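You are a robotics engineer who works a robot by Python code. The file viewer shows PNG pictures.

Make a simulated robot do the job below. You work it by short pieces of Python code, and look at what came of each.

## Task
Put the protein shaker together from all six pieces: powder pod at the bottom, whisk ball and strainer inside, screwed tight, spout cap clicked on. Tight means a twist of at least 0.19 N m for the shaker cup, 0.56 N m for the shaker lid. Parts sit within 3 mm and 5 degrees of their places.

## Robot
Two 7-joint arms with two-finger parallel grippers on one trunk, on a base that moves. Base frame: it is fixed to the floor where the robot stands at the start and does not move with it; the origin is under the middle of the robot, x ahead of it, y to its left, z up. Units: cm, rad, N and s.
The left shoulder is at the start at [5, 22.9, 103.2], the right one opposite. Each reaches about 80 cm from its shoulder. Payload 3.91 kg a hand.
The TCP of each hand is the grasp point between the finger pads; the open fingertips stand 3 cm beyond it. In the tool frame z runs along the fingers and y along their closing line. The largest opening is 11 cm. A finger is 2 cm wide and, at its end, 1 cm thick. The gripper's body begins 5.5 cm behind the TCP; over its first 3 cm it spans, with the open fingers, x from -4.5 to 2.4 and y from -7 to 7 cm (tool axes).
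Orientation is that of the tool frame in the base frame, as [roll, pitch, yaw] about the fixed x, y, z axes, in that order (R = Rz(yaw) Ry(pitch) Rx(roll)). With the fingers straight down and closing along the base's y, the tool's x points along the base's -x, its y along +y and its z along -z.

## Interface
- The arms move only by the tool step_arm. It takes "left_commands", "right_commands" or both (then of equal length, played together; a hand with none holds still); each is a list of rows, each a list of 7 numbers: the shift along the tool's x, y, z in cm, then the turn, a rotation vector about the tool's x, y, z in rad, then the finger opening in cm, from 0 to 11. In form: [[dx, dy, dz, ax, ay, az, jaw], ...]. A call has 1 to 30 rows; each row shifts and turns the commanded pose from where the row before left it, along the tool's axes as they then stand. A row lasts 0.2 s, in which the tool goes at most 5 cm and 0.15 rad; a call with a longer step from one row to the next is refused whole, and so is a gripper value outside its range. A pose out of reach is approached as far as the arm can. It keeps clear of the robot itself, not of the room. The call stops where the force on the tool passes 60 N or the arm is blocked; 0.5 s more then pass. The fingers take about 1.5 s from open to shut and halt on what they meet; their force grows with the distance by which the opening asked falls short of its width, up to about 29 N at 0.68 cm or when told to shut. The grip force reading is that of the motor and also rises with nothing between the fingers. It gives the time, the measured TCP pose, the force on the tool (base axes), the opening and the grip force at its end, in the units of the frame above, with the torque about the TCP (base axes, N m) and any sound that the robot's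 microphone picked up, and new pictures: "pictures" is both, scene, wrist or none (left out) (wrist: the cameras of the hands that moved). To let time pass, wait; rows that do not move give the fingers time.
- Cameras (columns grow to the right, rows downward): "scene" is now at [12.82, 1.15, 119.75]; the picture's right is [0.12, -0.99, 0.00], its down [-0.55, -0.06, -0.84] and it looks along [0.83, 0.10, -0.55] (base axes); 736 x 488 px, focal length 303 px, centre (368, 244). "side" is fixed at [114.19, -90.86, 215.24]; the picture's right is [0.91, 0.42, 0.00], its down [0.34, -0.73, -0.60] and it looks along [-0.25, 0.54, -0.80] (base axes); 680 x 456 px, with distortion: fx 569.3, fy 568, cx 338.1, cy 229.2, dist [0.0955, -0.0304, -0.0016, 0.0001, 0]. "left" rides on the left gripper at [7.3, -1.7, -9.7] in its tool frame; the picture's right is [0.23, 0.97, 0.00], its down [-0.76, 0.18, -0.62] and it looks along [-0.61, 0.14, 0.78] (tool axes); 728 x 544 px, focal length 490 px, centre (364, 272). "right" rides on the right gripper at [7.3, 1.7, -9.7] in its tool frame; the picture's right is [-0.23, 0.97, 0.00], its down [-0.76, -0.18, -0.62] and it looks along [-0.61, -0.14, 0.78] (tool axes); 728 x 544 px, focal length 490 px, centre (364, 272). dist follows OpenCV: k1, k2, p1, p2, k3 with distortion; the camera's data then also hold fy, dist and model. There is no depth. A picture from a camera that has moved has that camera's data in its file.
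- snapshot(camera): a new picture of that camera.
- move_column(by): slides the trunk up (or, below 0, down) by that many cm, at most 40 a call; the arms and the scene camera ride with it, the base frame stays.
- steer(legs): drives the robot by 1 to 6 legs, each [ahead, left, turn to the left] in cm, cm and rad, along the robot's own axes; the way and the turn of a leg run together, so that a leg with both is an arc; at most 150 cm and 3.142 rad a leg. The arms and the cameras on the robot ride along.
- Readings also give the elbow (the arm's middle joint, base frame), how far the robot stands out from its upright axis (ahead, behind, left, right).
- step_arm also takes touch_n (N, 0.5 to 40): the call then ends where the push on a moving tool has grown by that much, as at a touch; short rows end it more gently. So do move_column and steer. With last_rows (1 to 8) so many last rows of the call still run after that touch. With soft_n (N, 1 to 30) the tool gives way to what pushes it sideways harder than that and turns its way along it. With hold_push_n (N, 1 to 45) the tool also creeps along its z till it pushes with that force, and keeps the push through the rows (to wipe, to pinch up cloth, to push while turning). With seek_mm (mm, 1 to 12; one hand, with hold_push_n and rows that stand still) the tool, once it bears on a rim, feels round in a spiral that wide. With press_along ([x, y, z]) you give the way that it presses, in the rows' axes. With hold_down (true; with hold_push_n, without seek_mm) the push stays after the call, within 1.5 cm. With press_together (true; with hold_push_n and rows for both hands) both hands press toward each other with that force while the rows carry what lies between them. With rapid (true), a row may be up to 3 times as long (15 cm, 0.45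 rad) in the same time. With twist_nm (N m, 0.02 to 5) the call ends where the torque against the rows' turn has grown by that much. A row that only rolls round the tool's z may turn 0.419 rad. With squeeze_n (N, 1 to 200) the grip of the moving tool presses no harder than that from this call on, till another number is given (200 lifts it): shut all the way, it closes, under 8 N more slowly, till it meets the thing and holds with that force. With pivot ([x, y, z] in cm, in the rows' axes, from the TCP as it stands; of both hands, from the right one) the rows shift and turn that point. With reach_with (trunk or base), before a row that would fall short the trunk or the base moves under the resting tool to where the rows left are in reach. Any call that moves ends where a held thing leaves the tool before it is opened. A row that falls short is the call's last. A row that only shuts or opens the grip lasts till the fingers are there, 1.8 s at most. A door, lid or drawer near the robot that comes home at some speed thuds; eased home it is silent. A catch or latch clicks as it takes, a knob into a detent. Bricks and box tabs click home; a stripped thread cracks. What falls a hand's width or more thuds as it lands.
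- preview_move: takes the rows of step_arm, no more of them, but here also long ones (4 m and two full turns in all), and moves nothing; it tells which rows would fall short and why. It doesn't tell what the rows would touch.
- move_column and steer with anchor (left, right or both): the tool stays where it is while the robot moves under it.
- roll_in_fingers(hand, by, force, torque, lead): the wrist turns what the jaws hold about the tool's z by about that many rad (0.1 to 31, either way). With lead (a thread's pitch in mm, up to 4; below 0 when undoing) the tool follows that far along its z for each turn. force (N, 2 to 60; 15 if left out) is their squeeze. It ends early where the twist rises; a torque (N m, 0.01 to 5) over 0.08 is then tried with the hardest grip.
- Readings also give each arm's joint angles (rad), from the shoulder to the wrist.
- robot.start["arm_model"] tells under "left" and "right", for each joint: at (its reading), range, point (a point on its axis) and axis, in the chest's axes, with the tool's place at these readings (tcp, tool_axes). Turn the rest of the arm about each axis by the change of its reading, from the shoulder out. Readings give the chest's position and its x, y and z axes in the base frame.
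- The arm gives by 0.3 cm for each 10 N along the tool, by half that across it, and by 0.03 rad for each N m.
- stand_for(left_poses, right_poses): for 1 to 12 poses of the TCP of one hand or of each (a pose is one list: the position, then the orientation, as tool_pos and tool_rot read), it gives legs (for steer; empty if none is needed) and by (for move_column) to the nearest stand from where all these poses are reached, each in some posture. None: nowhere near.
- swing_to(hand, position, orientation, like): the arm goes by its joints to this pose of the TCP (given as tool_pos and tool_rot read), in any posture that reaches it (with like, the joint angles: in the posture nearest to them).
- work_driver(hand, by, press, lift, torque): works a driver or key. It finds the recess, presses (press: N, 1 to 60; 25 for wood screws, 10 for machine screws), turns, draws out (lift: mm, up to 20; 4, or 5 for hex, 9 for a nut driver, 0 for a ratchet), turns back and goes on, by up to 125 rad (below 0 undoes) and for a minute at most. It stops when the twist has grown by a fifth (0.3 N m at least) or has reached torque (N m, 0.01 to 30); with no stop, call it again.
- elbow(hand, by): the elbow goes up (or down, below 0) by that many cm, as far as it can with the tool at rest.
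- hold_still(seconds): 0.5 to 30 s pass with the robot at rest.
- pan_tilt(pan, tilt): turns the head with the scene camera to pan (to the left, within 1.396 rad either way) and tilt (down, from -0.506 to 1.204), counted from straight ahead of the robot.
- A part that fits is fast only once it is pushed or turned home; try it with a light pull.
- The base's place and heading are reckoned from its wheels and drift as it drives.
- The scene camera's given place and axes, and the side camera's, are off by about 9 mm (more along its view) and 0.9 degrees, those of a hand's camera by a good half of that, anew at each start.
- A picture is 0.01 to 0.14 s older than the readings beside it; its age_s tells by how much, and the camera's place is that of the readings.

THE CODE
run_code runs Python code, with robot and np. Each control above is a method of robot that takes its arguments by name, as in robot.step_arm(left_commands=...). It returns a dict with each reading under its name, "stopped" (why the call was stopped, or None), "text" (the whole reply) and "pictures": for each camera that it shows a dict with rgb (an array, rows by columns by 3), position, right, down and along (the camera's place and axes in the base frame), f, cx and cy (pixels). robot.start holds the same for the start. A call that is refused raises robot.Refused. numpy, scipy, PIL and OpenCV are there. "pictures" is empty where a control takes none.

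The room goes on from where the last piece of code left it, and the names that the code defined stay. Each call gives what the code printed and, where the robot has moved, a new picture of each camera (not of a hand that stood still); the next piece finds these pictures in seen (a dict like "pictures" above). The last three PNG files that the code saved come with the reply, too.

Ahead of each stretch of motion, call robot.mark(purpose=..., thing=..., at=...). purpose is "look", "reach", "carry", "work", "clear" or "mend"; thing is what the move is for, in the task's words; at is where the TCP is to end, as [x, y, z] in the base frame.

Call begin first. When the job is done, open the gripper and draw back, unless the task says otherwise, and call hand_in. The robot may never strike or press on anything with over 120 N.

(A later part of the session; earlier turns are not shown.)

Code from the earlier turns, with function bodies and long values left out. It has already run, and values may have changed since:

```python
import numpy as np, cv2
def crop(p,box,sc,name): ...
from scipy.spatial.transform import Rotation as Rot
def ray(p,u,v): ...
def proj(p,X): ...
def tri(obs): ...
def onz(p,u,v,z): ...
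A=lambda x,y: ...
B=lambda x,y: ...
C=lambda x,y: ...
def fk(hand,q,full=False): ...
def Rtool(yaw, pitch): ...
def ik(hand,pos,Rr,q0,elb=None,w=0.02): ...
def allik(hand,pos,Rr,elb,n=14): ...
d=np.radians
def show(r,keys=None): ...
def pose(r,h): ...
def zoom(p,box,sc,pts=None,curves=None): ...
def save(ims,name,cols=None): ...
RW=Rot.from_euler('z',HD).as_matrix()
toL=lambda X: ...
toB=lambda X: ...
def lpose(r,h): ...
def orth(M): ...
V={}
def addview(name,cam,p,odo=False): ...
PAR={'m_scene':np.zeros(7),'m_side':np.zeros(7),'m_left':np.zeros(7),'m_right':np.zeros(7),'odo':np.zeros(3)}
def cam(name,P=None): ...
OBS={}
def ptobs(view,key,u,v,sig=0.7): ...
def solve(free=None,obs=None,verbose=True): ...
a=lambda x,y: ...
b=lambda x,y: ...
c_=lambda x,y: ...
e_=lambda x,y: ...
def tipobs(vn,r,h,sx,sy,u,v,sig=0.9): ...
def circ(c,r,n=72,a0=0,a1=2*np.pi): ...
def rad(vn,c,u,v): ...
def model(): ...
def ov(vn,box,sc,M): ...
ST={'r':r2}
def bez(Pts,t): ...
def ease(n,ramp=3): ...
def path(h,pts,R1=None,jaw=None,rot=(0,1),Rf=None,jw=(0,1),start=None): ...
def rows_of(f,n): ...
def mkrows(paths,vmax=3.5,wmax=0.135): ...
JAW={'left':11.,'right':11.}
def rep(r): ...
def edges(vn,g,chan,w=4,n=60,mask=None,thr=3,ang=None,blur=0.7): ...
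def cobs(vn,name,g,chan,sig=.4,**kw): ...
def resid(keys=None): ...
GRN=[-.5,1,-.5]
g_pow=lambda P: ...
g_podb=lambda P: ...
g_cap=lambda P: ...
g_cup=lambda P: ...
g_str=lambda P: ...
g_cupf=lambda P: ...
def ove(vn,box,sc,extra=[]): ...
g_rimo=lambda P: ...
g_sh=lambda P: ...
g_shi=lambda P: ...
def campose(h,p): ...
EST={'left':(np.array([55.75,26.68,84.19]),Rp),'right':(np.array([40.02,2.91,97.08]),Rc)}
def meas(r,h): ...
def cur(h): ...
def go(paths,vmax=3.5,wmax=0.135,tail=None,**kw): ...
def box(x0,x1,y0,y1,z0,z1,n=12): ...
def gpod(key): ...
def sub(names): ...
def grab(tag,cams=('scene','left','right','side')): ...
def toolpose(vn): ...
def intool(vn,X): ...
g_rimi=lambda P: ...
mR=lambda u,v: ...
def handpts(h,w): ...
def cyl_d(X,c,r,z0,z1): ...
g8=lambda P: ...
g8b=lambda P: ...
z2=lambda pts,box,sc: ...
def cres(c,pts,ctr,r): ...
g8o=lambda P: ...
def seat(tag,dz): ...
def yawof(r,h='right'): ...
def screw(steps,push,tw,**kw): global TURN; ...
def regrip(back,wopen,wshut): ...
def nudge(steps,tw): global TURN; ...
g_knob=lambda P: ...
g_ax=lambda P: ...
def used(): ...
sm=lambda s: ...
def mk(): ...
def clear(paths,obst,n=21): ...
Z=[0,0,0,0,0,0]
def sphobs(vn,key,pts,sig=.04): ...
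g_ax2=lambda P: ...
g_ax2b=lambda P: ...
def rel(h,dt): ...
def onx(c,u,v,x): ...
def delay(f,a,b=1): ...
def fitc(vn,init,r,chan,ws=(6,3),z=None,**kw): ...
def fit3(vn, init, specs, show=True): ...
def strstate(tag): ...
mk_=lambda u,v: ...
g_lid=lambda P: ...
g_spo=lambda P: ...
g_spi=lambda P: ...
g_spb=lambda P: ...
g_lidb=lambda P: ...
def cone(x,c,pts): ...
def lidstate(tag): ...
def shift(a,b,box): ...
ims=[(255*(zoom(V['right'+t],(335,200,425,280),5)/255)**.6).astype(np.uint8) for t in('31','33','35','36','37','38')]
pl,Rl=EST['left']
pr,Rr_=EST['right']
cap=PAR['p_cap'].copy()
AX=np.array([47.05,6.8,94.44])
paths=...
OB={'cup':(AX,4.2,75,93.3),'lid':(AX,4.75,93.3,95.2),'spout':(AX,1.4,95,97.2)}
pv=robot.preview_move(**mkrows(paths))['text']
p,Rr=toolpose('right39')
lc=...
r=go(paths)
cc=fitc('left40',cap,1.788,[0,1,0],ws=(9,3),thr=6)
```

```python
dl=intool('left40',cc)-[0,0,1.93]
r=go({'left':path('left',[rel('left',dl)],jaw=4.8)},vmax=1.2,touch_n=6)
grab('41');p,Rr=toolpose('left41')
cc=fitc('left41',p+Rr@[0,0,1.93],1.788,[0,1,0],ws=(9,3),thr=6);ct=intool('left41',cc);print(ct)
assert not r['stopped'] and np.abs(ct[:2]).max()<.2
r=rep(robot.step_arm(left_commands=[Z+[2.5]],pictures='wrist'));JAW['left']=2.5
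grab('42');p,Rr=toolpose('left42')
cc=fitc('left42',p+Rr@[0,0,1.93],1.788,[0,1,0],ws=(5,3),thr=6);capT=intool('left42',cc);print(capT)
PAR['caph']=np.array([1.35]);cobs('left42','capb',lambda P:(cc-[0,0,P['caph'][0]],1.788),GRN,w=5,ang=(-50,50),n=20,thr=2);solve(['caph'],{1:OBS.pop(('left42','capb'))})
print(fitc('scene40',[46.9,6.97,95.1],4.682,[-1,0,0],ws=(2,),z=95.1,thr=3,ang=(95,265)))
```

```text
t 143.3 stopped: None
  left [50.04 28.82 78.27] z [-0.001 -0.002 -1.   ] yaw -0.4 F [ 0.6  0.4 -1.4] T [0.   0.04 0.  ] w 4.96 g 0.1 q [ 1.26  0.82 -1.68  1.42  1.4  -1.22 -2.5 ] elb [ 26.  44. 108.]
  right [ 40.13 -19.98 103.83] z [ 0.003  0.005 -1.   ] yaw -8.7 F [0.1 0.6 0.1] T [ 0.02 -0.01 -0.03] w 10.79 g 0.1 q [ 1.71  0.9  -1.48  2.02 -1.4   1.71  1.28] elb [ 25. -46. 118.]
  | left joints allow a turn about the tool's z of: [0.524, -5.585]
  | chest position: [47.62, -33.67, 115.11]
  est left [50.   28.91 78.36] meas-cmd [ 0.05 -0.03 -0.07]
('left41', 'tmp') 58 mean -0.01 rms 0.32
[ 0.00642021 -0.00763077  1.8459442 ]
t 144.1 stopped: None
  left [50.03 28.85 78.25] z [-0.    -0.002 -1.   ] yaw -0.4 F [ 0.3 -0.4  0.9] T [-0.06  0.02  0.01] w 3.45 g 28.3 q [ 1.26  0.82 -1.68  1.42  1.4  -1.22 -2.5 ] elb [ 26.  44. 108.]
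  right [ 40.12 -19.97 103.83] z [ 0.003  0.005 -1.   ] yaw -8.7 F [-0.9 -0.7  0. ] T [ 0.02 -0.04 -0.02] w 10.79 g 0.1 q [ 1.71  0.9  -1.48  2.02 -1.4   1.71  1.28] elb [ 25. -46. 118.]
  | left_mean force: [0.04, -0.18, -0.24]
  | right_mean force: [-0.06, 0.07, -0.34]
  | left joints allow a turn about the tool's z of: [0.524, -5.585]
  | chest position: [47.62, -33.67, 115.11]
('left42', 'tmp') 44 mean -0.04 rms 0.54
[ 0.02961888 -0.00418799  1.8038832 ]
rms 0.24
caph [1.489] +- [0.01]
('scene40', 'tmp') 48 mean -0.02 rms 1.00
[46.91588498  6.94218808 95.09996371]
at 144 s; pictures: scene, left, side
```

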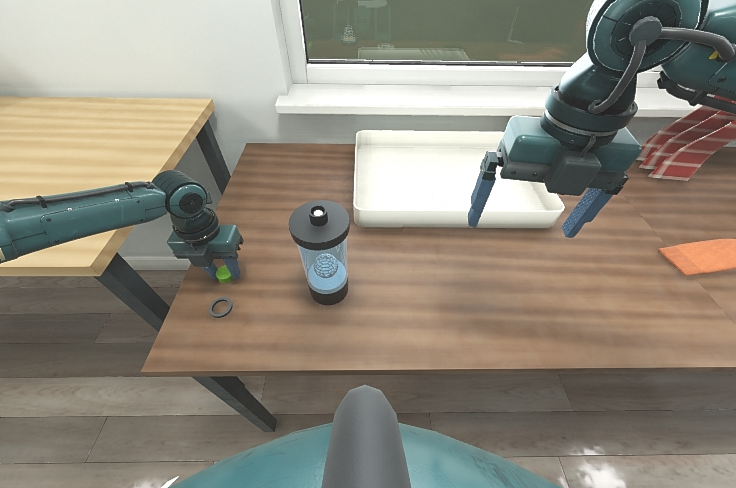

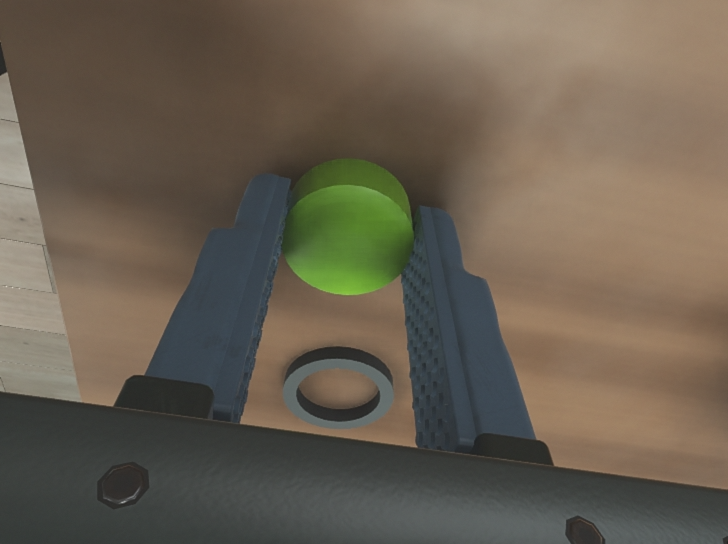

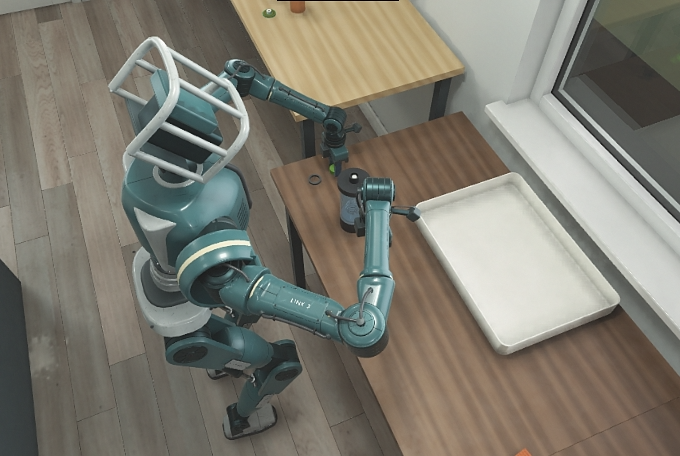

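```python
pl,Rl=EST['left'];AX=np.array([46.92,6.97,94.44])
Rcap=Rot.from_euler('z',d(-15)).as_matrix()@Rl
paths={'left':path('left',[pl+[0,0,14],[49.5,27,105],[*AX[:2]+[0,3],106],[*AX[:2],104],[*AX[:2],101.5]],Rcap,rot=(.15,.9))}
OB={'cup':(AX,4.2,75,93.3),'lid':(AX,4.75,93.3,95.2),'spout':(AX,1.4,95,97.5)}
clear(paths,OB)
pv=robot.preview_move(**mkrows(paths,3.9))['text'];print(pv);assert 'every row' in pv
robot.mark(purpose='carry',thing='spout cap onto the spout',at=toB([*AX[:2],99.2]).tolist())
r=go(paths,vmax=3.9)
def capstate(tag):
    grab(tag);vn='left'+tag;p,Rr=toolpose(vn)
    cc=fitc(vn,p+Rr@capT,1.788,[0,1,0],ws=(5,3),thr=6)
    lc=fitc(vn,[p[0],p[1],p[2]-(EST['left'][0][2]-95.1)],4.682,[-1,0,.7],ws=(9,3),thr=4,ang=(62,298),n=120,mask=lambda u,v:v<172 or(u>450 and v<225) or(v>240 and 290<u<400))
    print('cap',intool(vn,cc).round(3),'lid',intool(vn,lc).round(3),'lid-cap',(lc-cc).round(3),lc.round(2),'tool z',Rr[:,2].round(4))
    save([ove(vn,(200,0,500,320),3),zoom(V['scene'+tag],(280,165,360,255),10)],'a.png')
    return cc,lc
cc,lc=capstate('43')
```

```text
left-cup [10.8, 10.7, 10.5, 10.0, 9.9, 10.2, 10.9, 10.5, 9.3, 8.4, 7.7, 7.4, 7.4, 7.6, 7.6, 7.5, 7.3, 6.9, 6.4, 5.8, 5.2]
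left-lid [11.0, 10.2, 9.9, 9.4, 8.9, 8.8, 9.1, 9.7, 8.3, 7.0, 6.0, 5.4, 5.4, 5.7, 5.7, 5.6, 5.4, 5.0, 4.5, 3.9, 3.3]
left-spout [14.7, 13.7, 13.3, 12.8, 12.1, 11.3, 10.7, 10.4, 10.3, 9.7, 7.9, 6.4, 5.0, 4.0, 3.5, 3.3, 3.1, 2.7, 2.2, 1.6, 1.0]
left-table [0.2, 3.6, 6.9, 10.1, 12.9, 15.5, 17.9, 19.9, 21.6, 23.0, 24.0, 24.8, 25.4, 25.7, 25.7, 25.6, 25.4, 25.0, 24.5, 23.9, 23.3]
every row is in reach
t 148.2 stopped: None
  left [ 47.05   6.77 101.38] z [-0.007  0.002 -1.   ] yaw -15.0 F [-0.7  0.5  0.2] T [-0.06  0.   -0.02] w 3.45 g 28.3 q [ 1.67  0.42 -1.54  1.6   1.66 -1.65 -2.22] elb [ 34.  34. 118.]
  right [ 40.12 -19.97 103.82] z [ 0.003  0.005 -1.   ] yaw -8.7 F [0.1 0.1 0.1] T [-0.02 -0.01 -0.03] w 10.79 g 0.1 q [ 1.71  0.9  -1.48  2.02 -1.4   1.71  1.28] elb [ 26. -46. 119.]
  | left joints allow a turn about the tool's z of: [0.698, -5.236]
  | chest position: [47.62, -33.66, 115.16]
  est left [ 46.96   6.9  101.46] meas-cmd [ 0.08 -0.14 -0.08]
('left43', 'tmp') 29 mean -0.04 rms 0.53
('left43', 'tmp') 45 mean -0.00 rms 0.25
cap [ 0.05  -0.004  1.784] lid [-0.063 -0.106  6.426] lid-cap [-0.106  0.147 -4.641] [46.83  6.99 94.9 ] tool z [-0.0049  0.0042 -1.    ]
at 148 s; pictures: scene, left, side, a.png
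```

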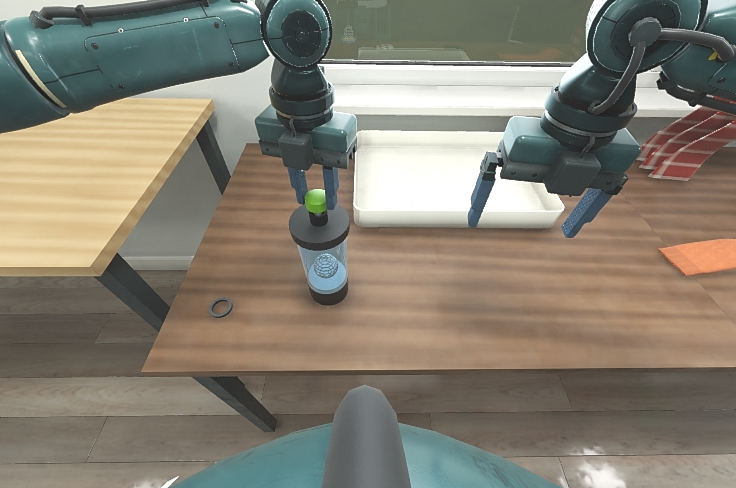

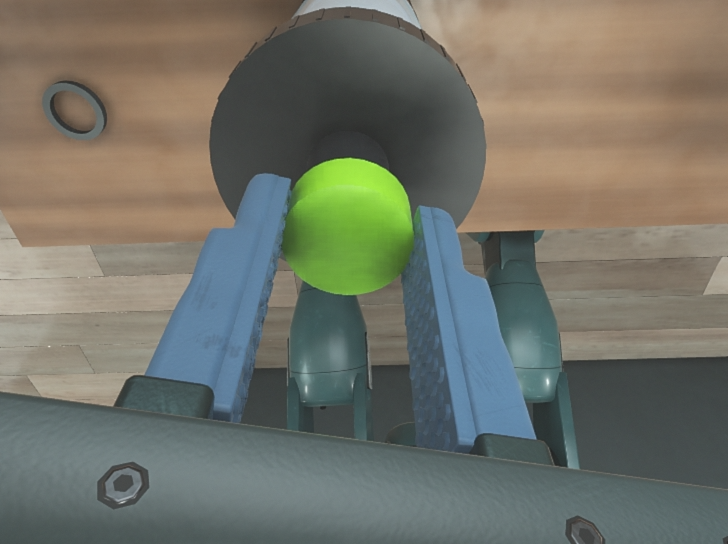

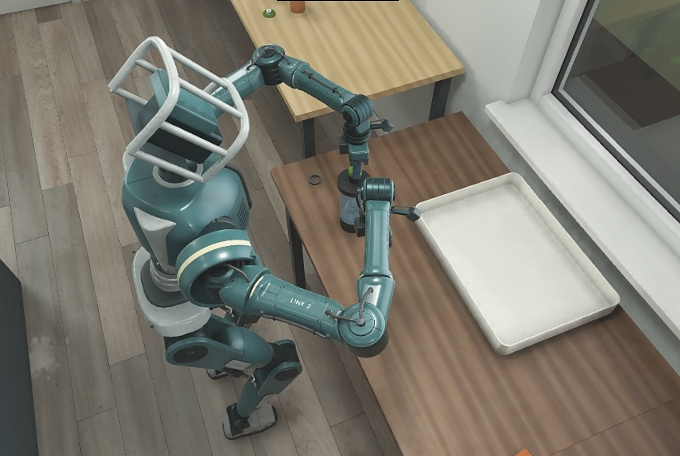

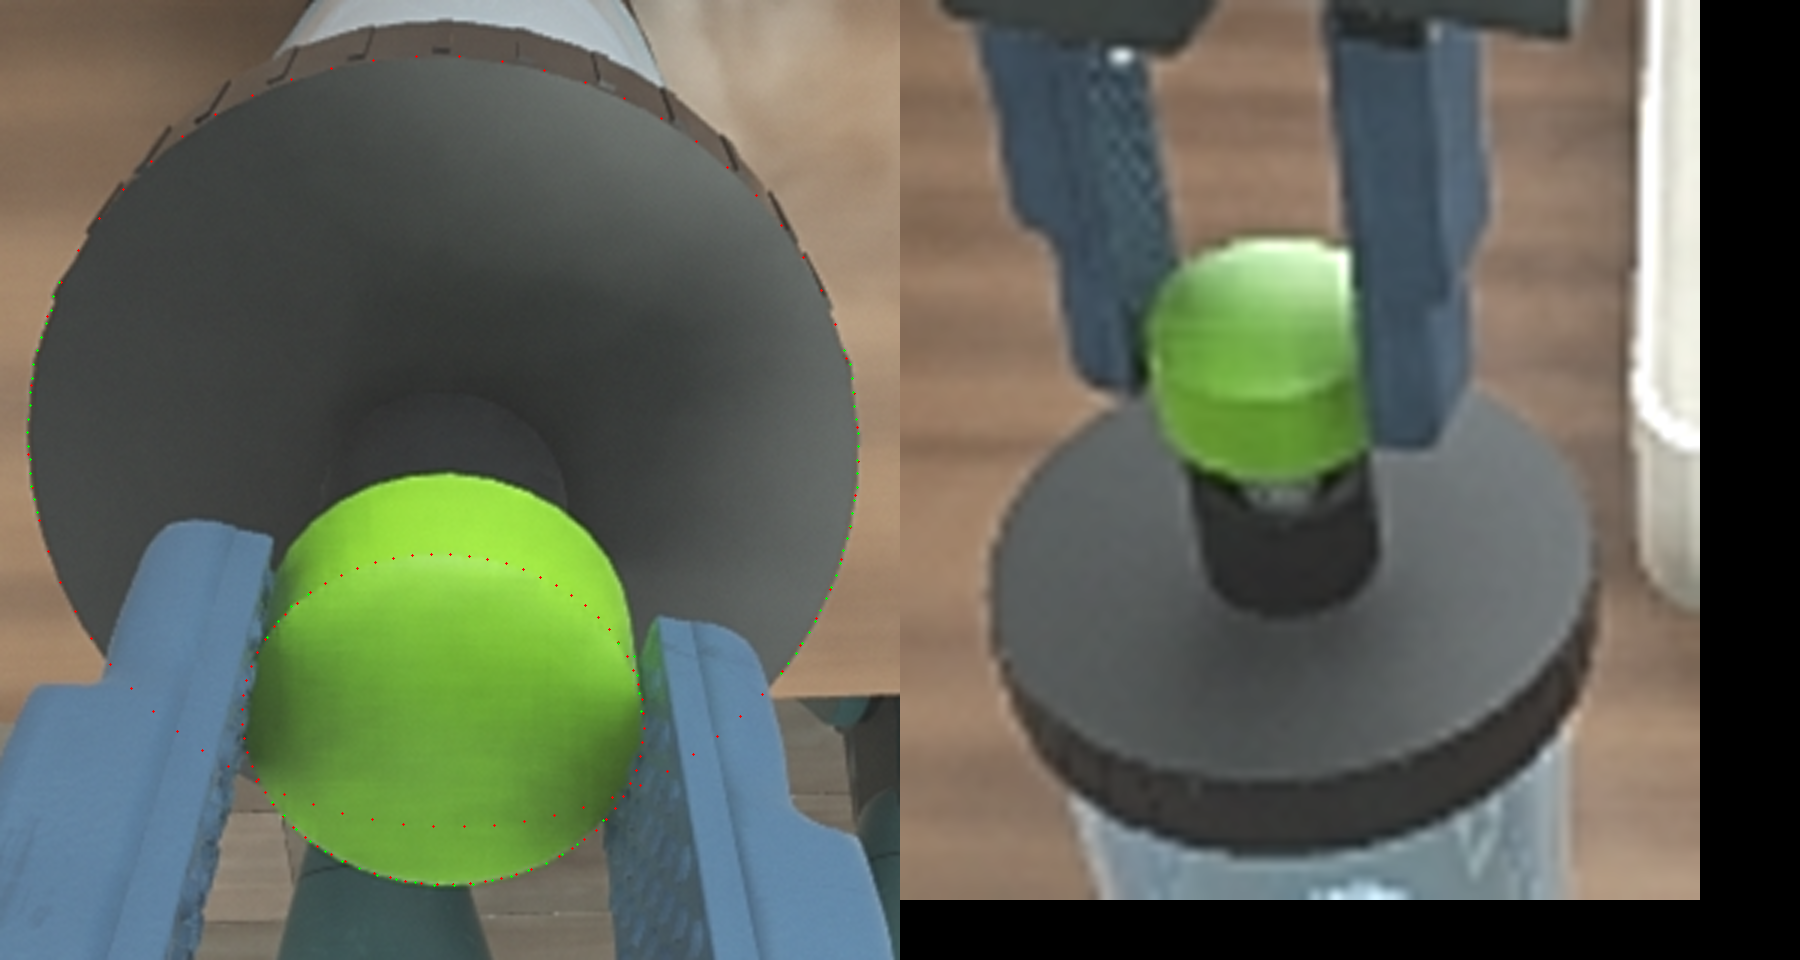

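```python
Rl=meas(ST['r'],'left')[1];J=JAW['left'];z0=meas(ST['r'],'left')[0][2]
o=np.array([-.07,.135,0]);rv=Rl.T@np.cross(Rl[:,2],[0,0,-1]);print(rv)
rows=[[*(Rl.T@(o*.7+[0,0,-.15])),0,0,0,J],[*(Rl.T@(o*.3+[0,0,-.25])),0,0,0,J]]+[[*(Rl.T@[0,0,-s]),0,0,0,J] for s in(.25,.22,.2,.18,.16,.15,.15,.15,.15,.15,.15,.15,.15,.15)]
r=rep(robot.step_arm(left_commands=rows,touch_n=3,pictures='wrist'))
EST['left']=meas(r,'left');print('down by',z0-EST['left'][0][2])
cc,lc=capstate('44')
```

```text
[-1.98557509e-03  5.91672273e-03  4.84642385e-23]
t 151.8 stopped: stopped in row 15 (left hand): the force on the tool changed by as much as was asked; the commanded pose now lies on the row's line, as far along as the tool got
  left [46.97  6.98 99.24] z [-0.007  0.002 -1.   ] yaw -15.0 F [-0.3  0.7  0.8] T [-0.   -0.03  0.01] w 3.45 g 28.2 q [ 1.63  0.43 -1.55  1.62  1.63 -1.62 -2.22] elb [ 34.  34. 117.]
  right [ 40.11 -19.98 103.83] z [ 0.003  0.005 -1.   ] yaw -8.7 F [0.2 0.4 0. ] T [ 0.01 -0.   -0.03] w 10.79 g 0.0 q [ 1.71  0.9  -1.48  2.02 -1.4   1.71  1.28] elb [ 26. -46. 119.]
  | left joints allow a turn about the tool's z of: [0.698, -5.236]
  | chest position: [47.62, -33.67, 115.16]
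  | stopped in row 15 (left hand): the force on the tool changed by as much as was asked; the commanded pose now lies on the row's line, as far along as the tool got
down by 2.222089080020595
('left44', 'tmp') 42 mean -0.03 rms 0.48
('left44', 'tmp') 41 mean -0.01 rms 0.25
cap [ 0.038 -0.006  1.796] lid [0.056 0.018 4.175] lid-cap [ 1.000e-03 -2.000e-02 -2.379e+00] [46.98  7.07 94.92] tool z [-0.0045  0.0032 -1.    ]
at 152 s; pictures: scene, left, side, a.png
```

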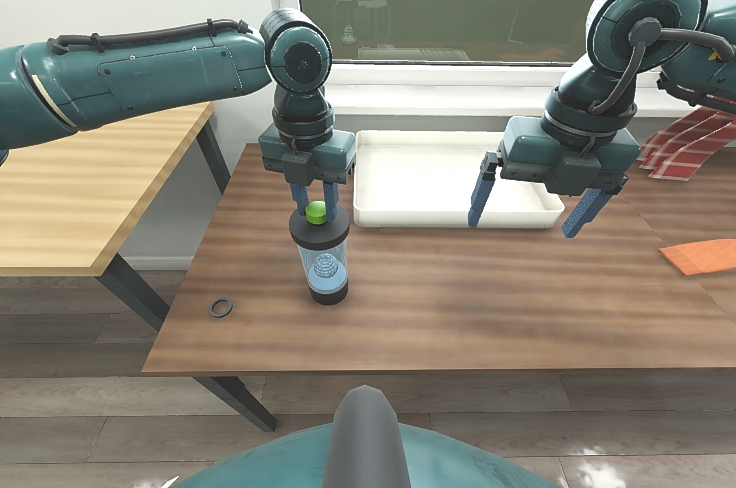

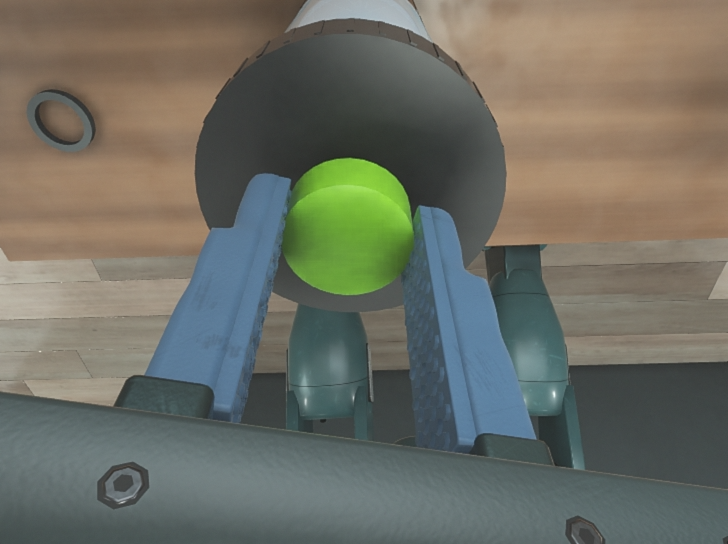

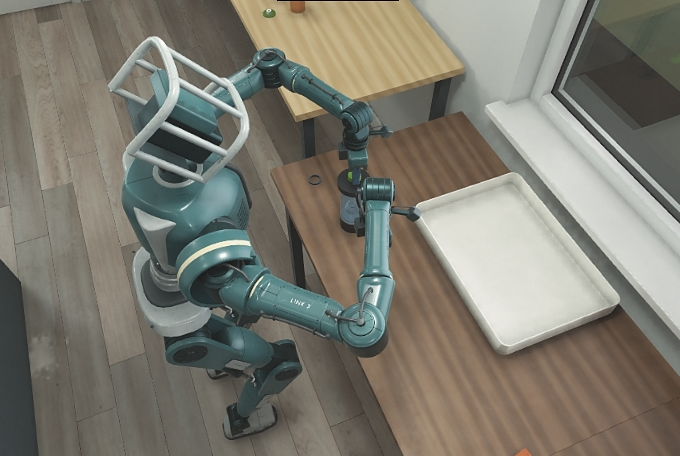

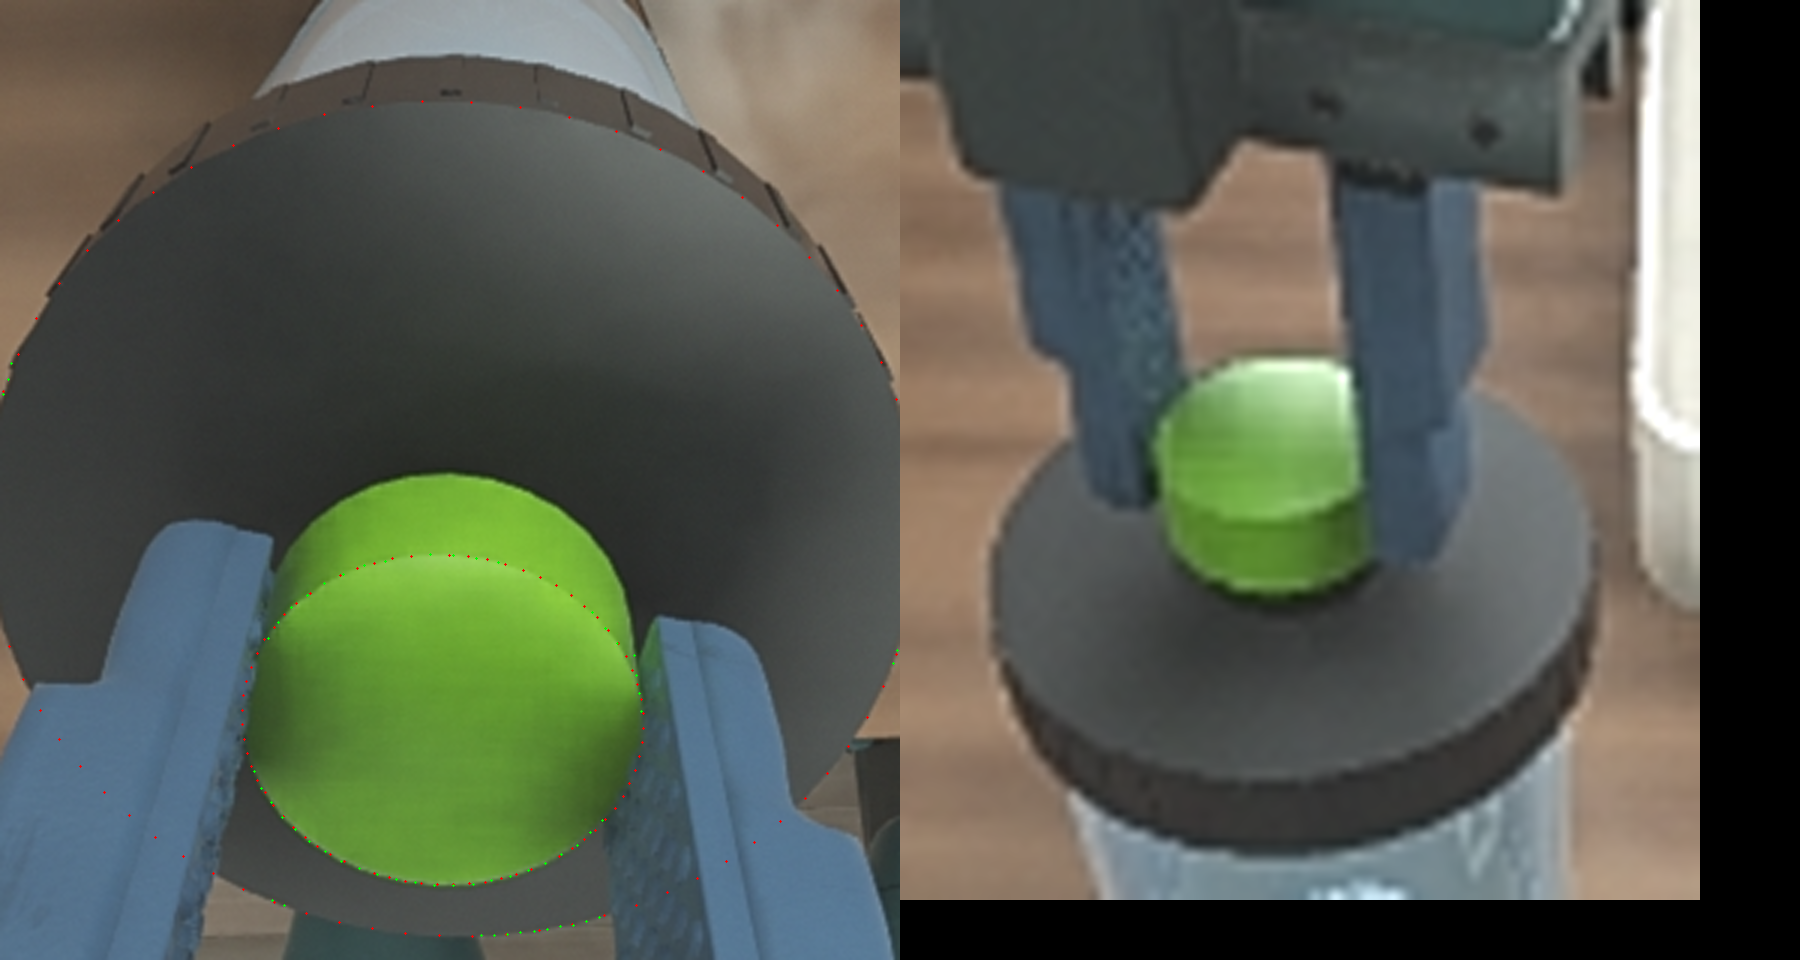

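```python
robot.mark(purpose='work',thing='click the spout cap on',at=toB(EST['left'][0]-[0,0,.2]).tolist())
rows=[[*(Rl.T@[0,0,-.11]),0,0,0,J]]*13
r=rep(robot.step_arm(left_commands=rows,touch_n=16,pictures='wrist'))
EST['left']=meas(r,'left');print('down by',z0-EST['left'][0][2])
cc,lc=capstate('45')
```

```text
t 154.4 stopped: stopped in row 11 (left hand): the force on the tool changed by as much as was asked; the commanded pose now lies on the row's line, as far along as the tool got
  left [46.96  6.87 99.12] z [-0.002  0.002 -1.   ] yaw -15.0 F [-1.8  0.3  3.9] T [0.02 0.03 0.  ] w 3.45 g 27.9 q [ 1.62  0.43 -1.55  1.61  1.62 -1.61 -2.22] elb [ 34.  34. 117.]
  right [ 40.04 -19.92 103.87] z [ 0.003  0.005 -1.   ] yaw -8.7 F [-0.4 -0.1  0.8] T [-0.01  0.02  0.02] w 10.79 g 0.0 q [ 1.71  0.9  -1.48  2.02 -1.4   1.71  1.28] elb [ 26. -46. 119.]
  | left joints allow a turn about the tool's z of: [0.698, -5.236]
  | chest position: [47.6, -33.69, 115.15]
  | heard: snap
  | stopped in row 11 (left hand): the force on the tool changed by as much as was asked; the commanded pose now lies on the row's line, as far along as the tool got
down by 2.2423917658377093
('left45', 'tmp') 43 mean -0.02 rms 0.44
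('left45', 'tmp') 39 mean -0.01 rms 0.29
cap [ 0.045 -0.006  1.784] lid [ 0.048 -0.011  4.043] lid-cap [-2.000e-03  8.000e-03 -2.259e+00] [46.85  7.06 95.14] tool z [-0.0028  0.0013 -1.    ]
at 154 s; pictures: scene, side, a.png
```

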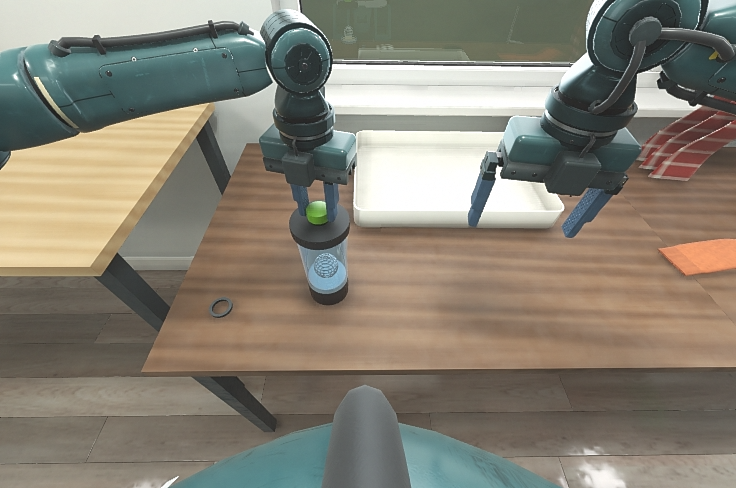

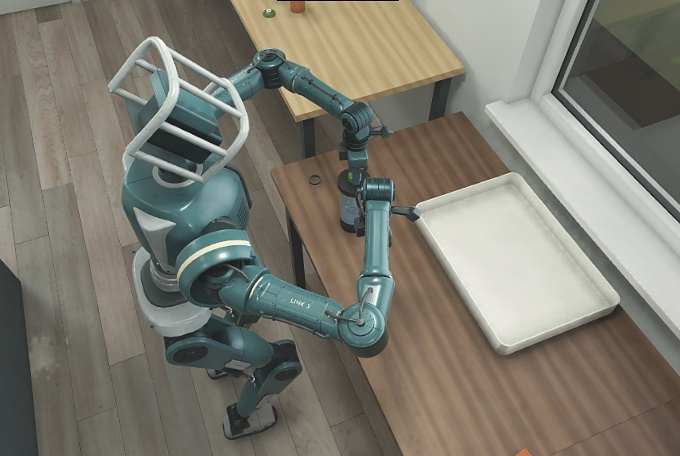

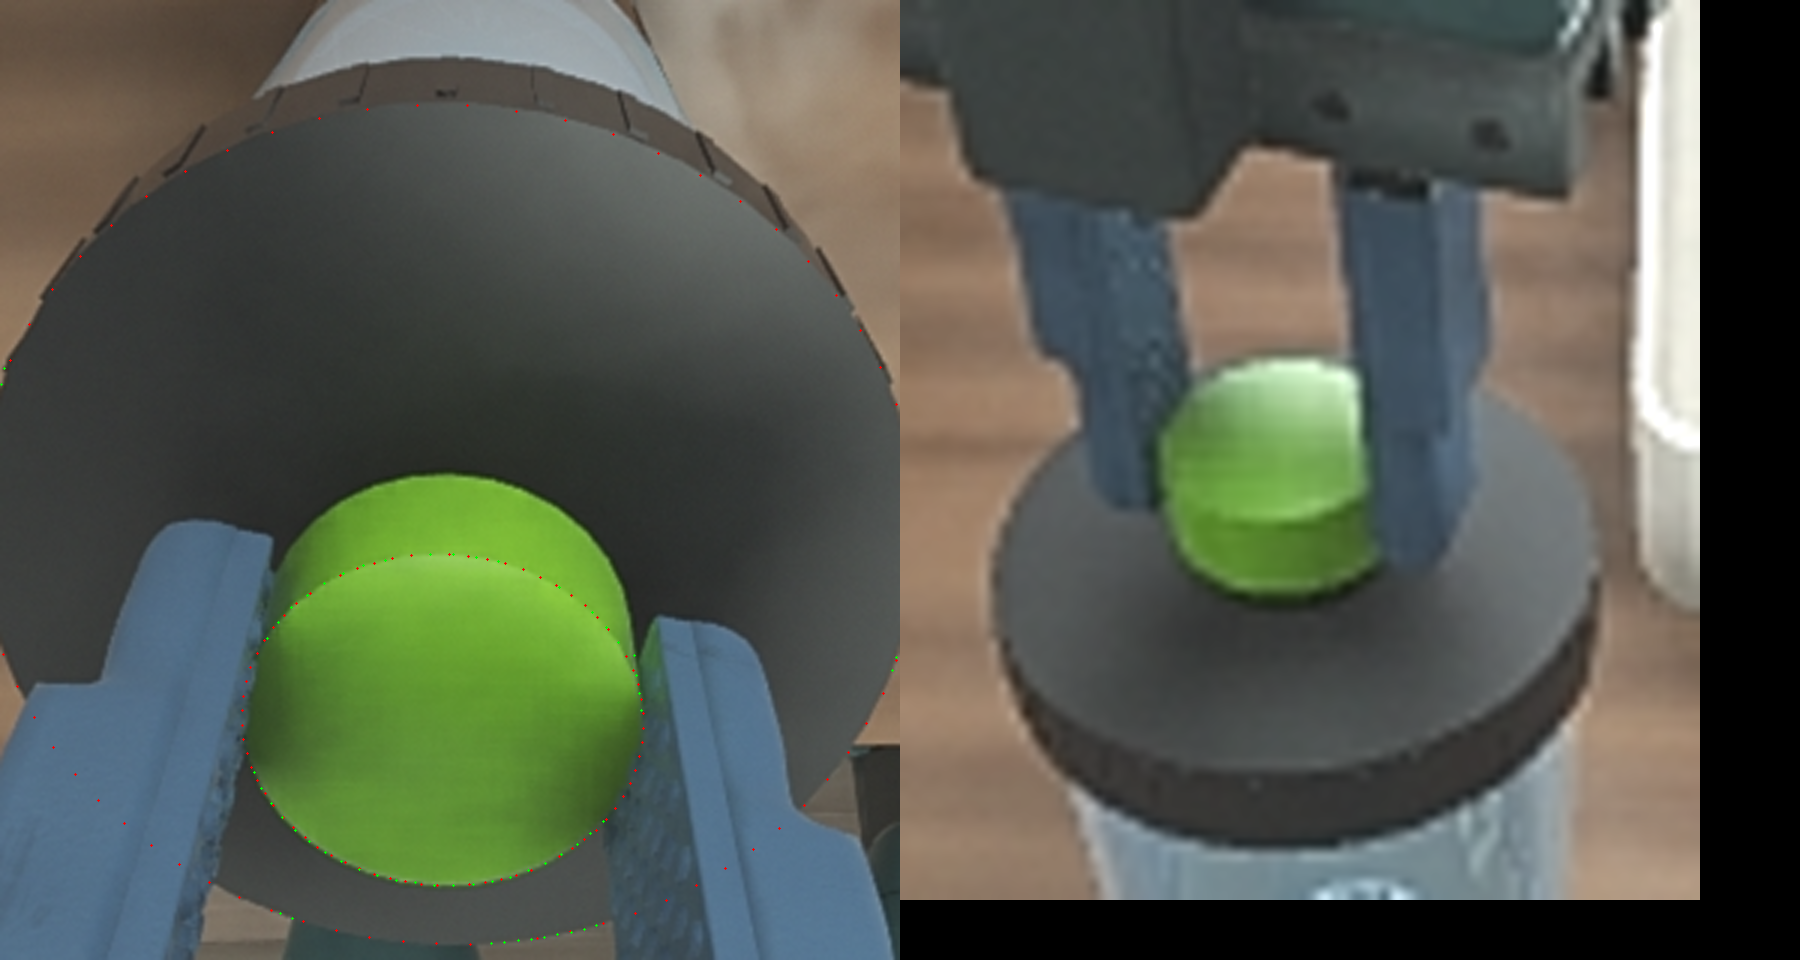

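```python
robot.mark(purpose='work',thing='light pull on the spout cap',at=toB(EST['left'][0]+[0,0,.4]).tolist())
r=rep(robot.step_arm(left_commands=[[*(Rl.T@[-.012,0,.18]),0,0,0,J]]*3+[Z+[J]]*3,pictures='wrist'))
EST['left']=meas(r,'left');print('down by',z0-EST['left'][0][2])
grab('46');p,Rr=toolpose('left46')
lc=fitc('left46',p+Rr@[.05,0,4.1],4.682,[-1,0,.7],ws=(9,3),thr=4,ang=(62,298),n=120,mask=lambda u,v:v<172 or(u>450 and v<225) or(v>240 and 290<u<400));print(intool('left46',lc))
```

```text
t 155.9 stopped: None
  left [46.92  7.02 99.54] z [-0.002  0.002 -1.   ] yaw -15.0 F [ 0.2 -0.6 -3.2] T [ 0.02 -0.05  0.02] w 3.45 g 28.9 q [ 1.63  0.43 -1.54  1.62  1.63 -1.62 -2.22] elb [ 34.  34. 117.]
  right [ 40.09 -19.92 103.84] z [ 0.003  0.005 -1.   ] yaw -8.7 F [ 0.6 -0.1  0.1] T [-0.02 -0.01  0.  ] w 10.79 g 0.0 q [ 1.71  0.9  -1.48  2.02 -1.4   1.71  1.28] elb [ 26. -46. 119.]
  | left_mean force: [-0.03, -0.16, -2.63]
  | right_mean force: [0.14, 0.05, -0.26]
  | left joints allow a turn about the tool's z of: [0.698, -5.236]
  | chest position: [47.63, -33.65, 115.16]
down by 1.8895251591185342
('left46', 'tmp') 39 mean -0.01 rms 0.31
[ 0.04826932 -0.01223528  4.04886782]
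at 156 s; pictures: scene, left, side
```

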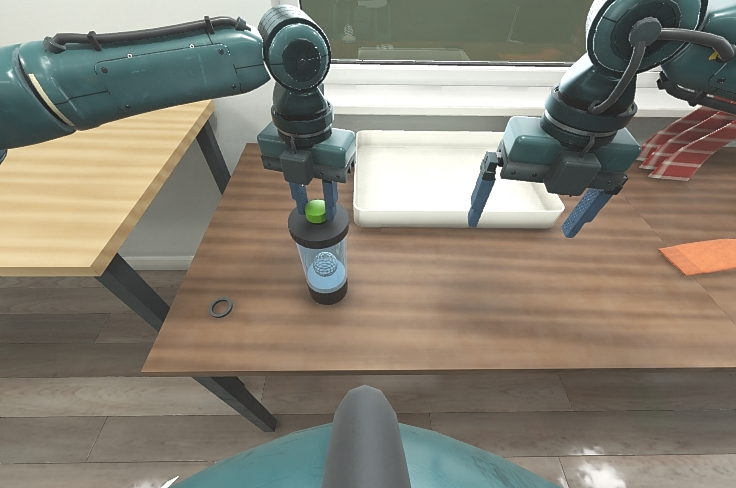

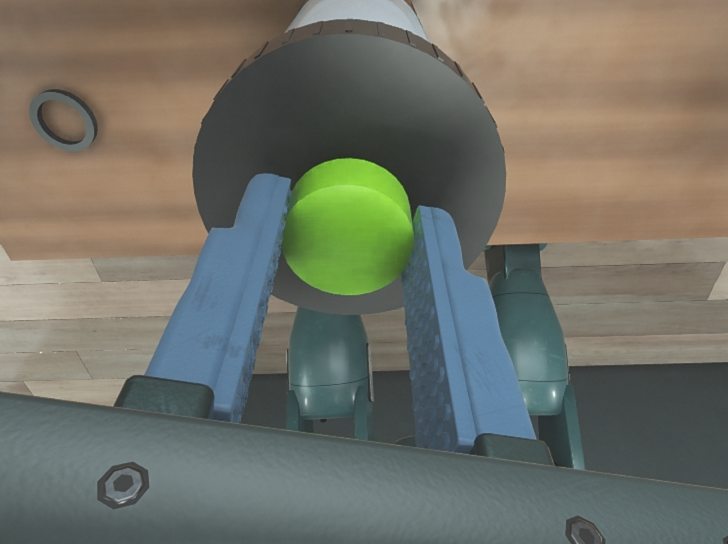

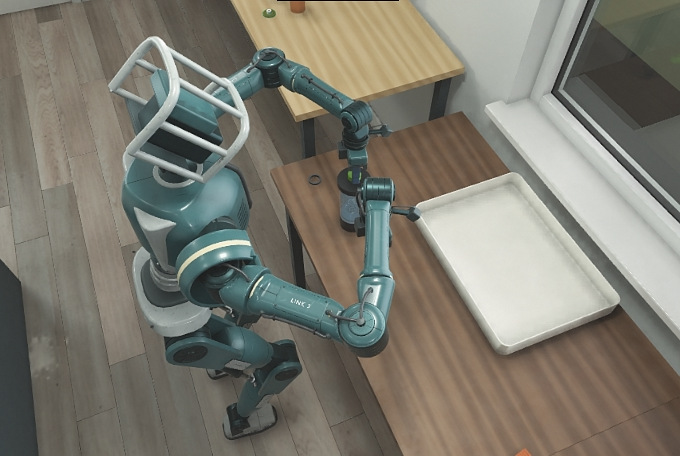

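```python
r=rep(robot.step_arm(left_commands=[[*(Rl.T@[0,0,-.15]),0,0,0,J]]*3+[Z+[J]]*2))
assert (RW.T@r['left_contact_force'])[2]>-1.6
robot.mark(purpose='clear',thing='protein shaker',at=toB([40,27,107]).tolist())
r=rep(robot.step_arm(left_commands=[Z+[5.6]]));JAW['left']=5.6
EST['left']=meas(r,'left');pl,Rl=EST['left']
paths={'left':path('left',[pl+[0,0,6],pl+[0,0,7],[44,17,107.5],[40,27,107]],jaw=11,jw=(.1,.8))}
pv=robot.preview_move(**mkrows(paths))['text'];print(pv);assert 'every row' in pv
r=go(paths)
grab('47')
save([zoom(V['scene47'],(275,190,365,315),8),zoom(V['side47'],(315,150,395,245),10)],'a.png')
```

```text
t 157.2 stopped: None
  left [46.98  6.98 99.01] z [-0.002  0.002 -1.   ] yaw -15.0 F [-1.3  0.3  0. ] T [-0.01 -0.02 -0.04] w 3.45 g 28.0 q [ 1.62  0.43 -1.55  1.62  1.62 -1.62 -2.22] elb [ 34.  34. 117.]
  right [ 40.07 -19.92 103.84] z [ 0.003  0.005 -1.   ] yaw -8.7 F [-0.1 -0.2  0.3] T [-0.01  0.02 -0.01] w 10.79 g 0.0 q [ 1.71  0.9  -1.48  2.02 -1.4   1.71  1.28] elb [ 26. -46. 119.]
  | left_mean force: [-0.17, 0.3, -1.02]
  | right_mean force: [0.28, 0.19, -0.06]
  | left joints allow a turn about the tool's z of: [0.698, -5.236]
  | chest position: [47.62, -33.66, 115.16]
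t 158.0 stopped: None
  left [46.98  6.98 99.01] z [-0.002  0.002 -1.   ] yaw -15.0 F [ 0.3  0.8 -0.6] T [ 0.01 -0.01 -0.01] w 5.61 g 0.0 q [ 1.62  0.43 -1.55  1.62  1.62 -1.62 -2.22] elb [ 34.  34. 117.]
  right [ 40.07 -19.92 103.84] z [ 0.003  0.005 -1.   ] yaw -8.7 F [-0.1 -0.1  0.8] T [-0.04 -0.03 -0.02] w 10.79 g 0.0 q [ 1.71  0.9  -1.48  2.02 -1.4   1.71  1.28] elb [ 26. -46. 119.]
  | left_mean force: [0.11, -0.02, -0.15]
  | right_mean force: [-0.07, -0.07, 0.05]
  | left joints allow a turn about the tool's z of: [0.698, -5.236]
  | chest position: [47.62, -33.67, 115.16]
every row is in reach
t 161.2 stopped: None
  left [ 39.95  26.94 107.08] z [ 0.003 -0.004 -1.   ] yaw -15.1 F [0.4 0.9 0.8] T [-0.   -0.03  0.01] w 10.98 g 0.1 q [ 1.74  1.08 -1.41  1.98  1.77 -1.81 -2.47] elb [ 21.  49. 119.]
  right [ 40.07 -19.92 103.84] z [ 0.003  0.005 -1.   ] yaw -8.7 F [ 0.5 -0.5  0.1] T [-0.02 -0.01 -0.01] w 10.79 g 0.0 q [ 1.71  0.9  -1.48  2.02 -1.4   1.71  1.28] elb [ 26. -46. 119.]
  | left joints allow a turn about the tool's z of: [0.524, -5.411]
  | chest position: [47.62, -33.67, 115.19]
  est left [ 39.95  27.   107.02] meas-cmd [-0.1  -0.01  0.03]
at 161 s; pictures: scene, left, side, a.png
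```

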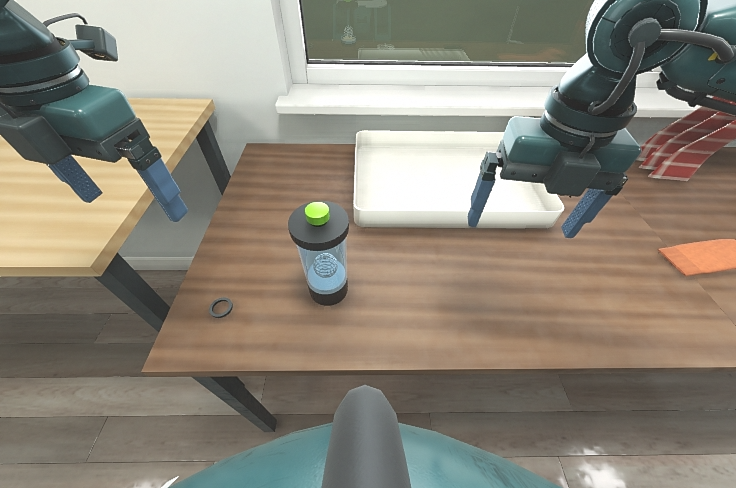

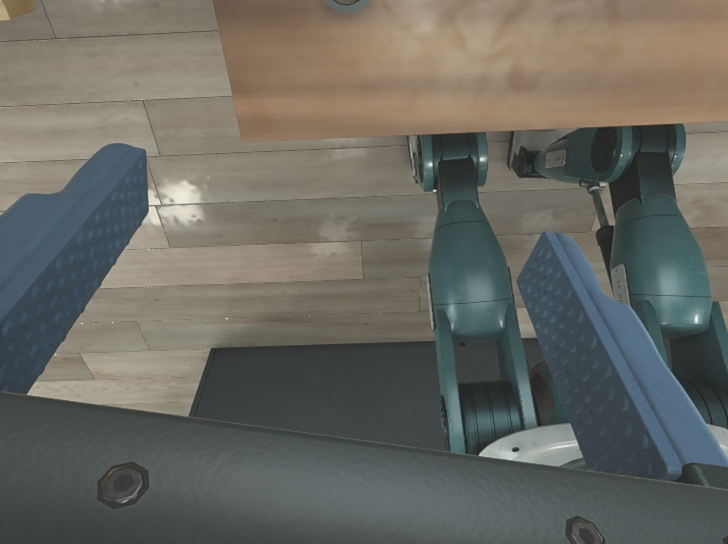

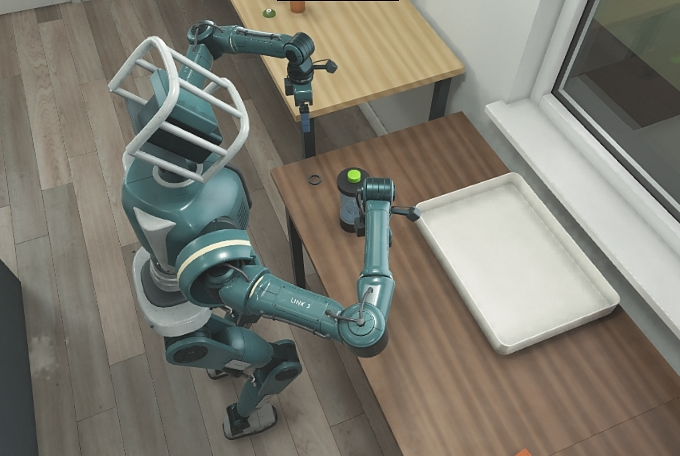

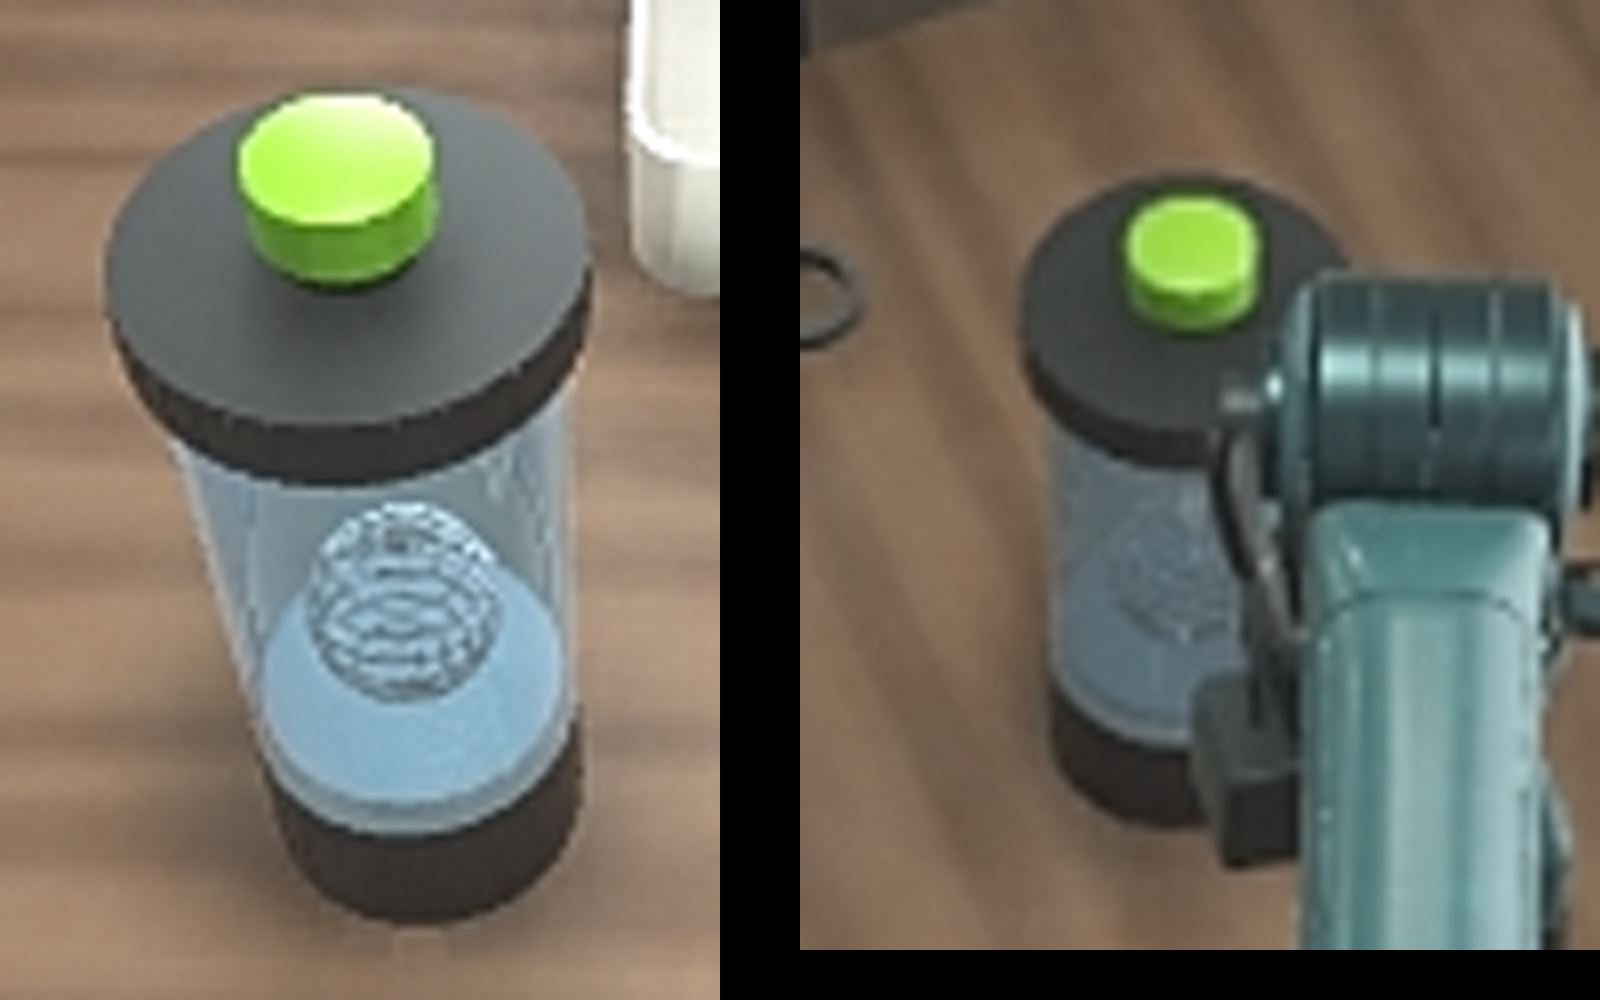

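Request:
hand_in()

```text
Handed in.
```

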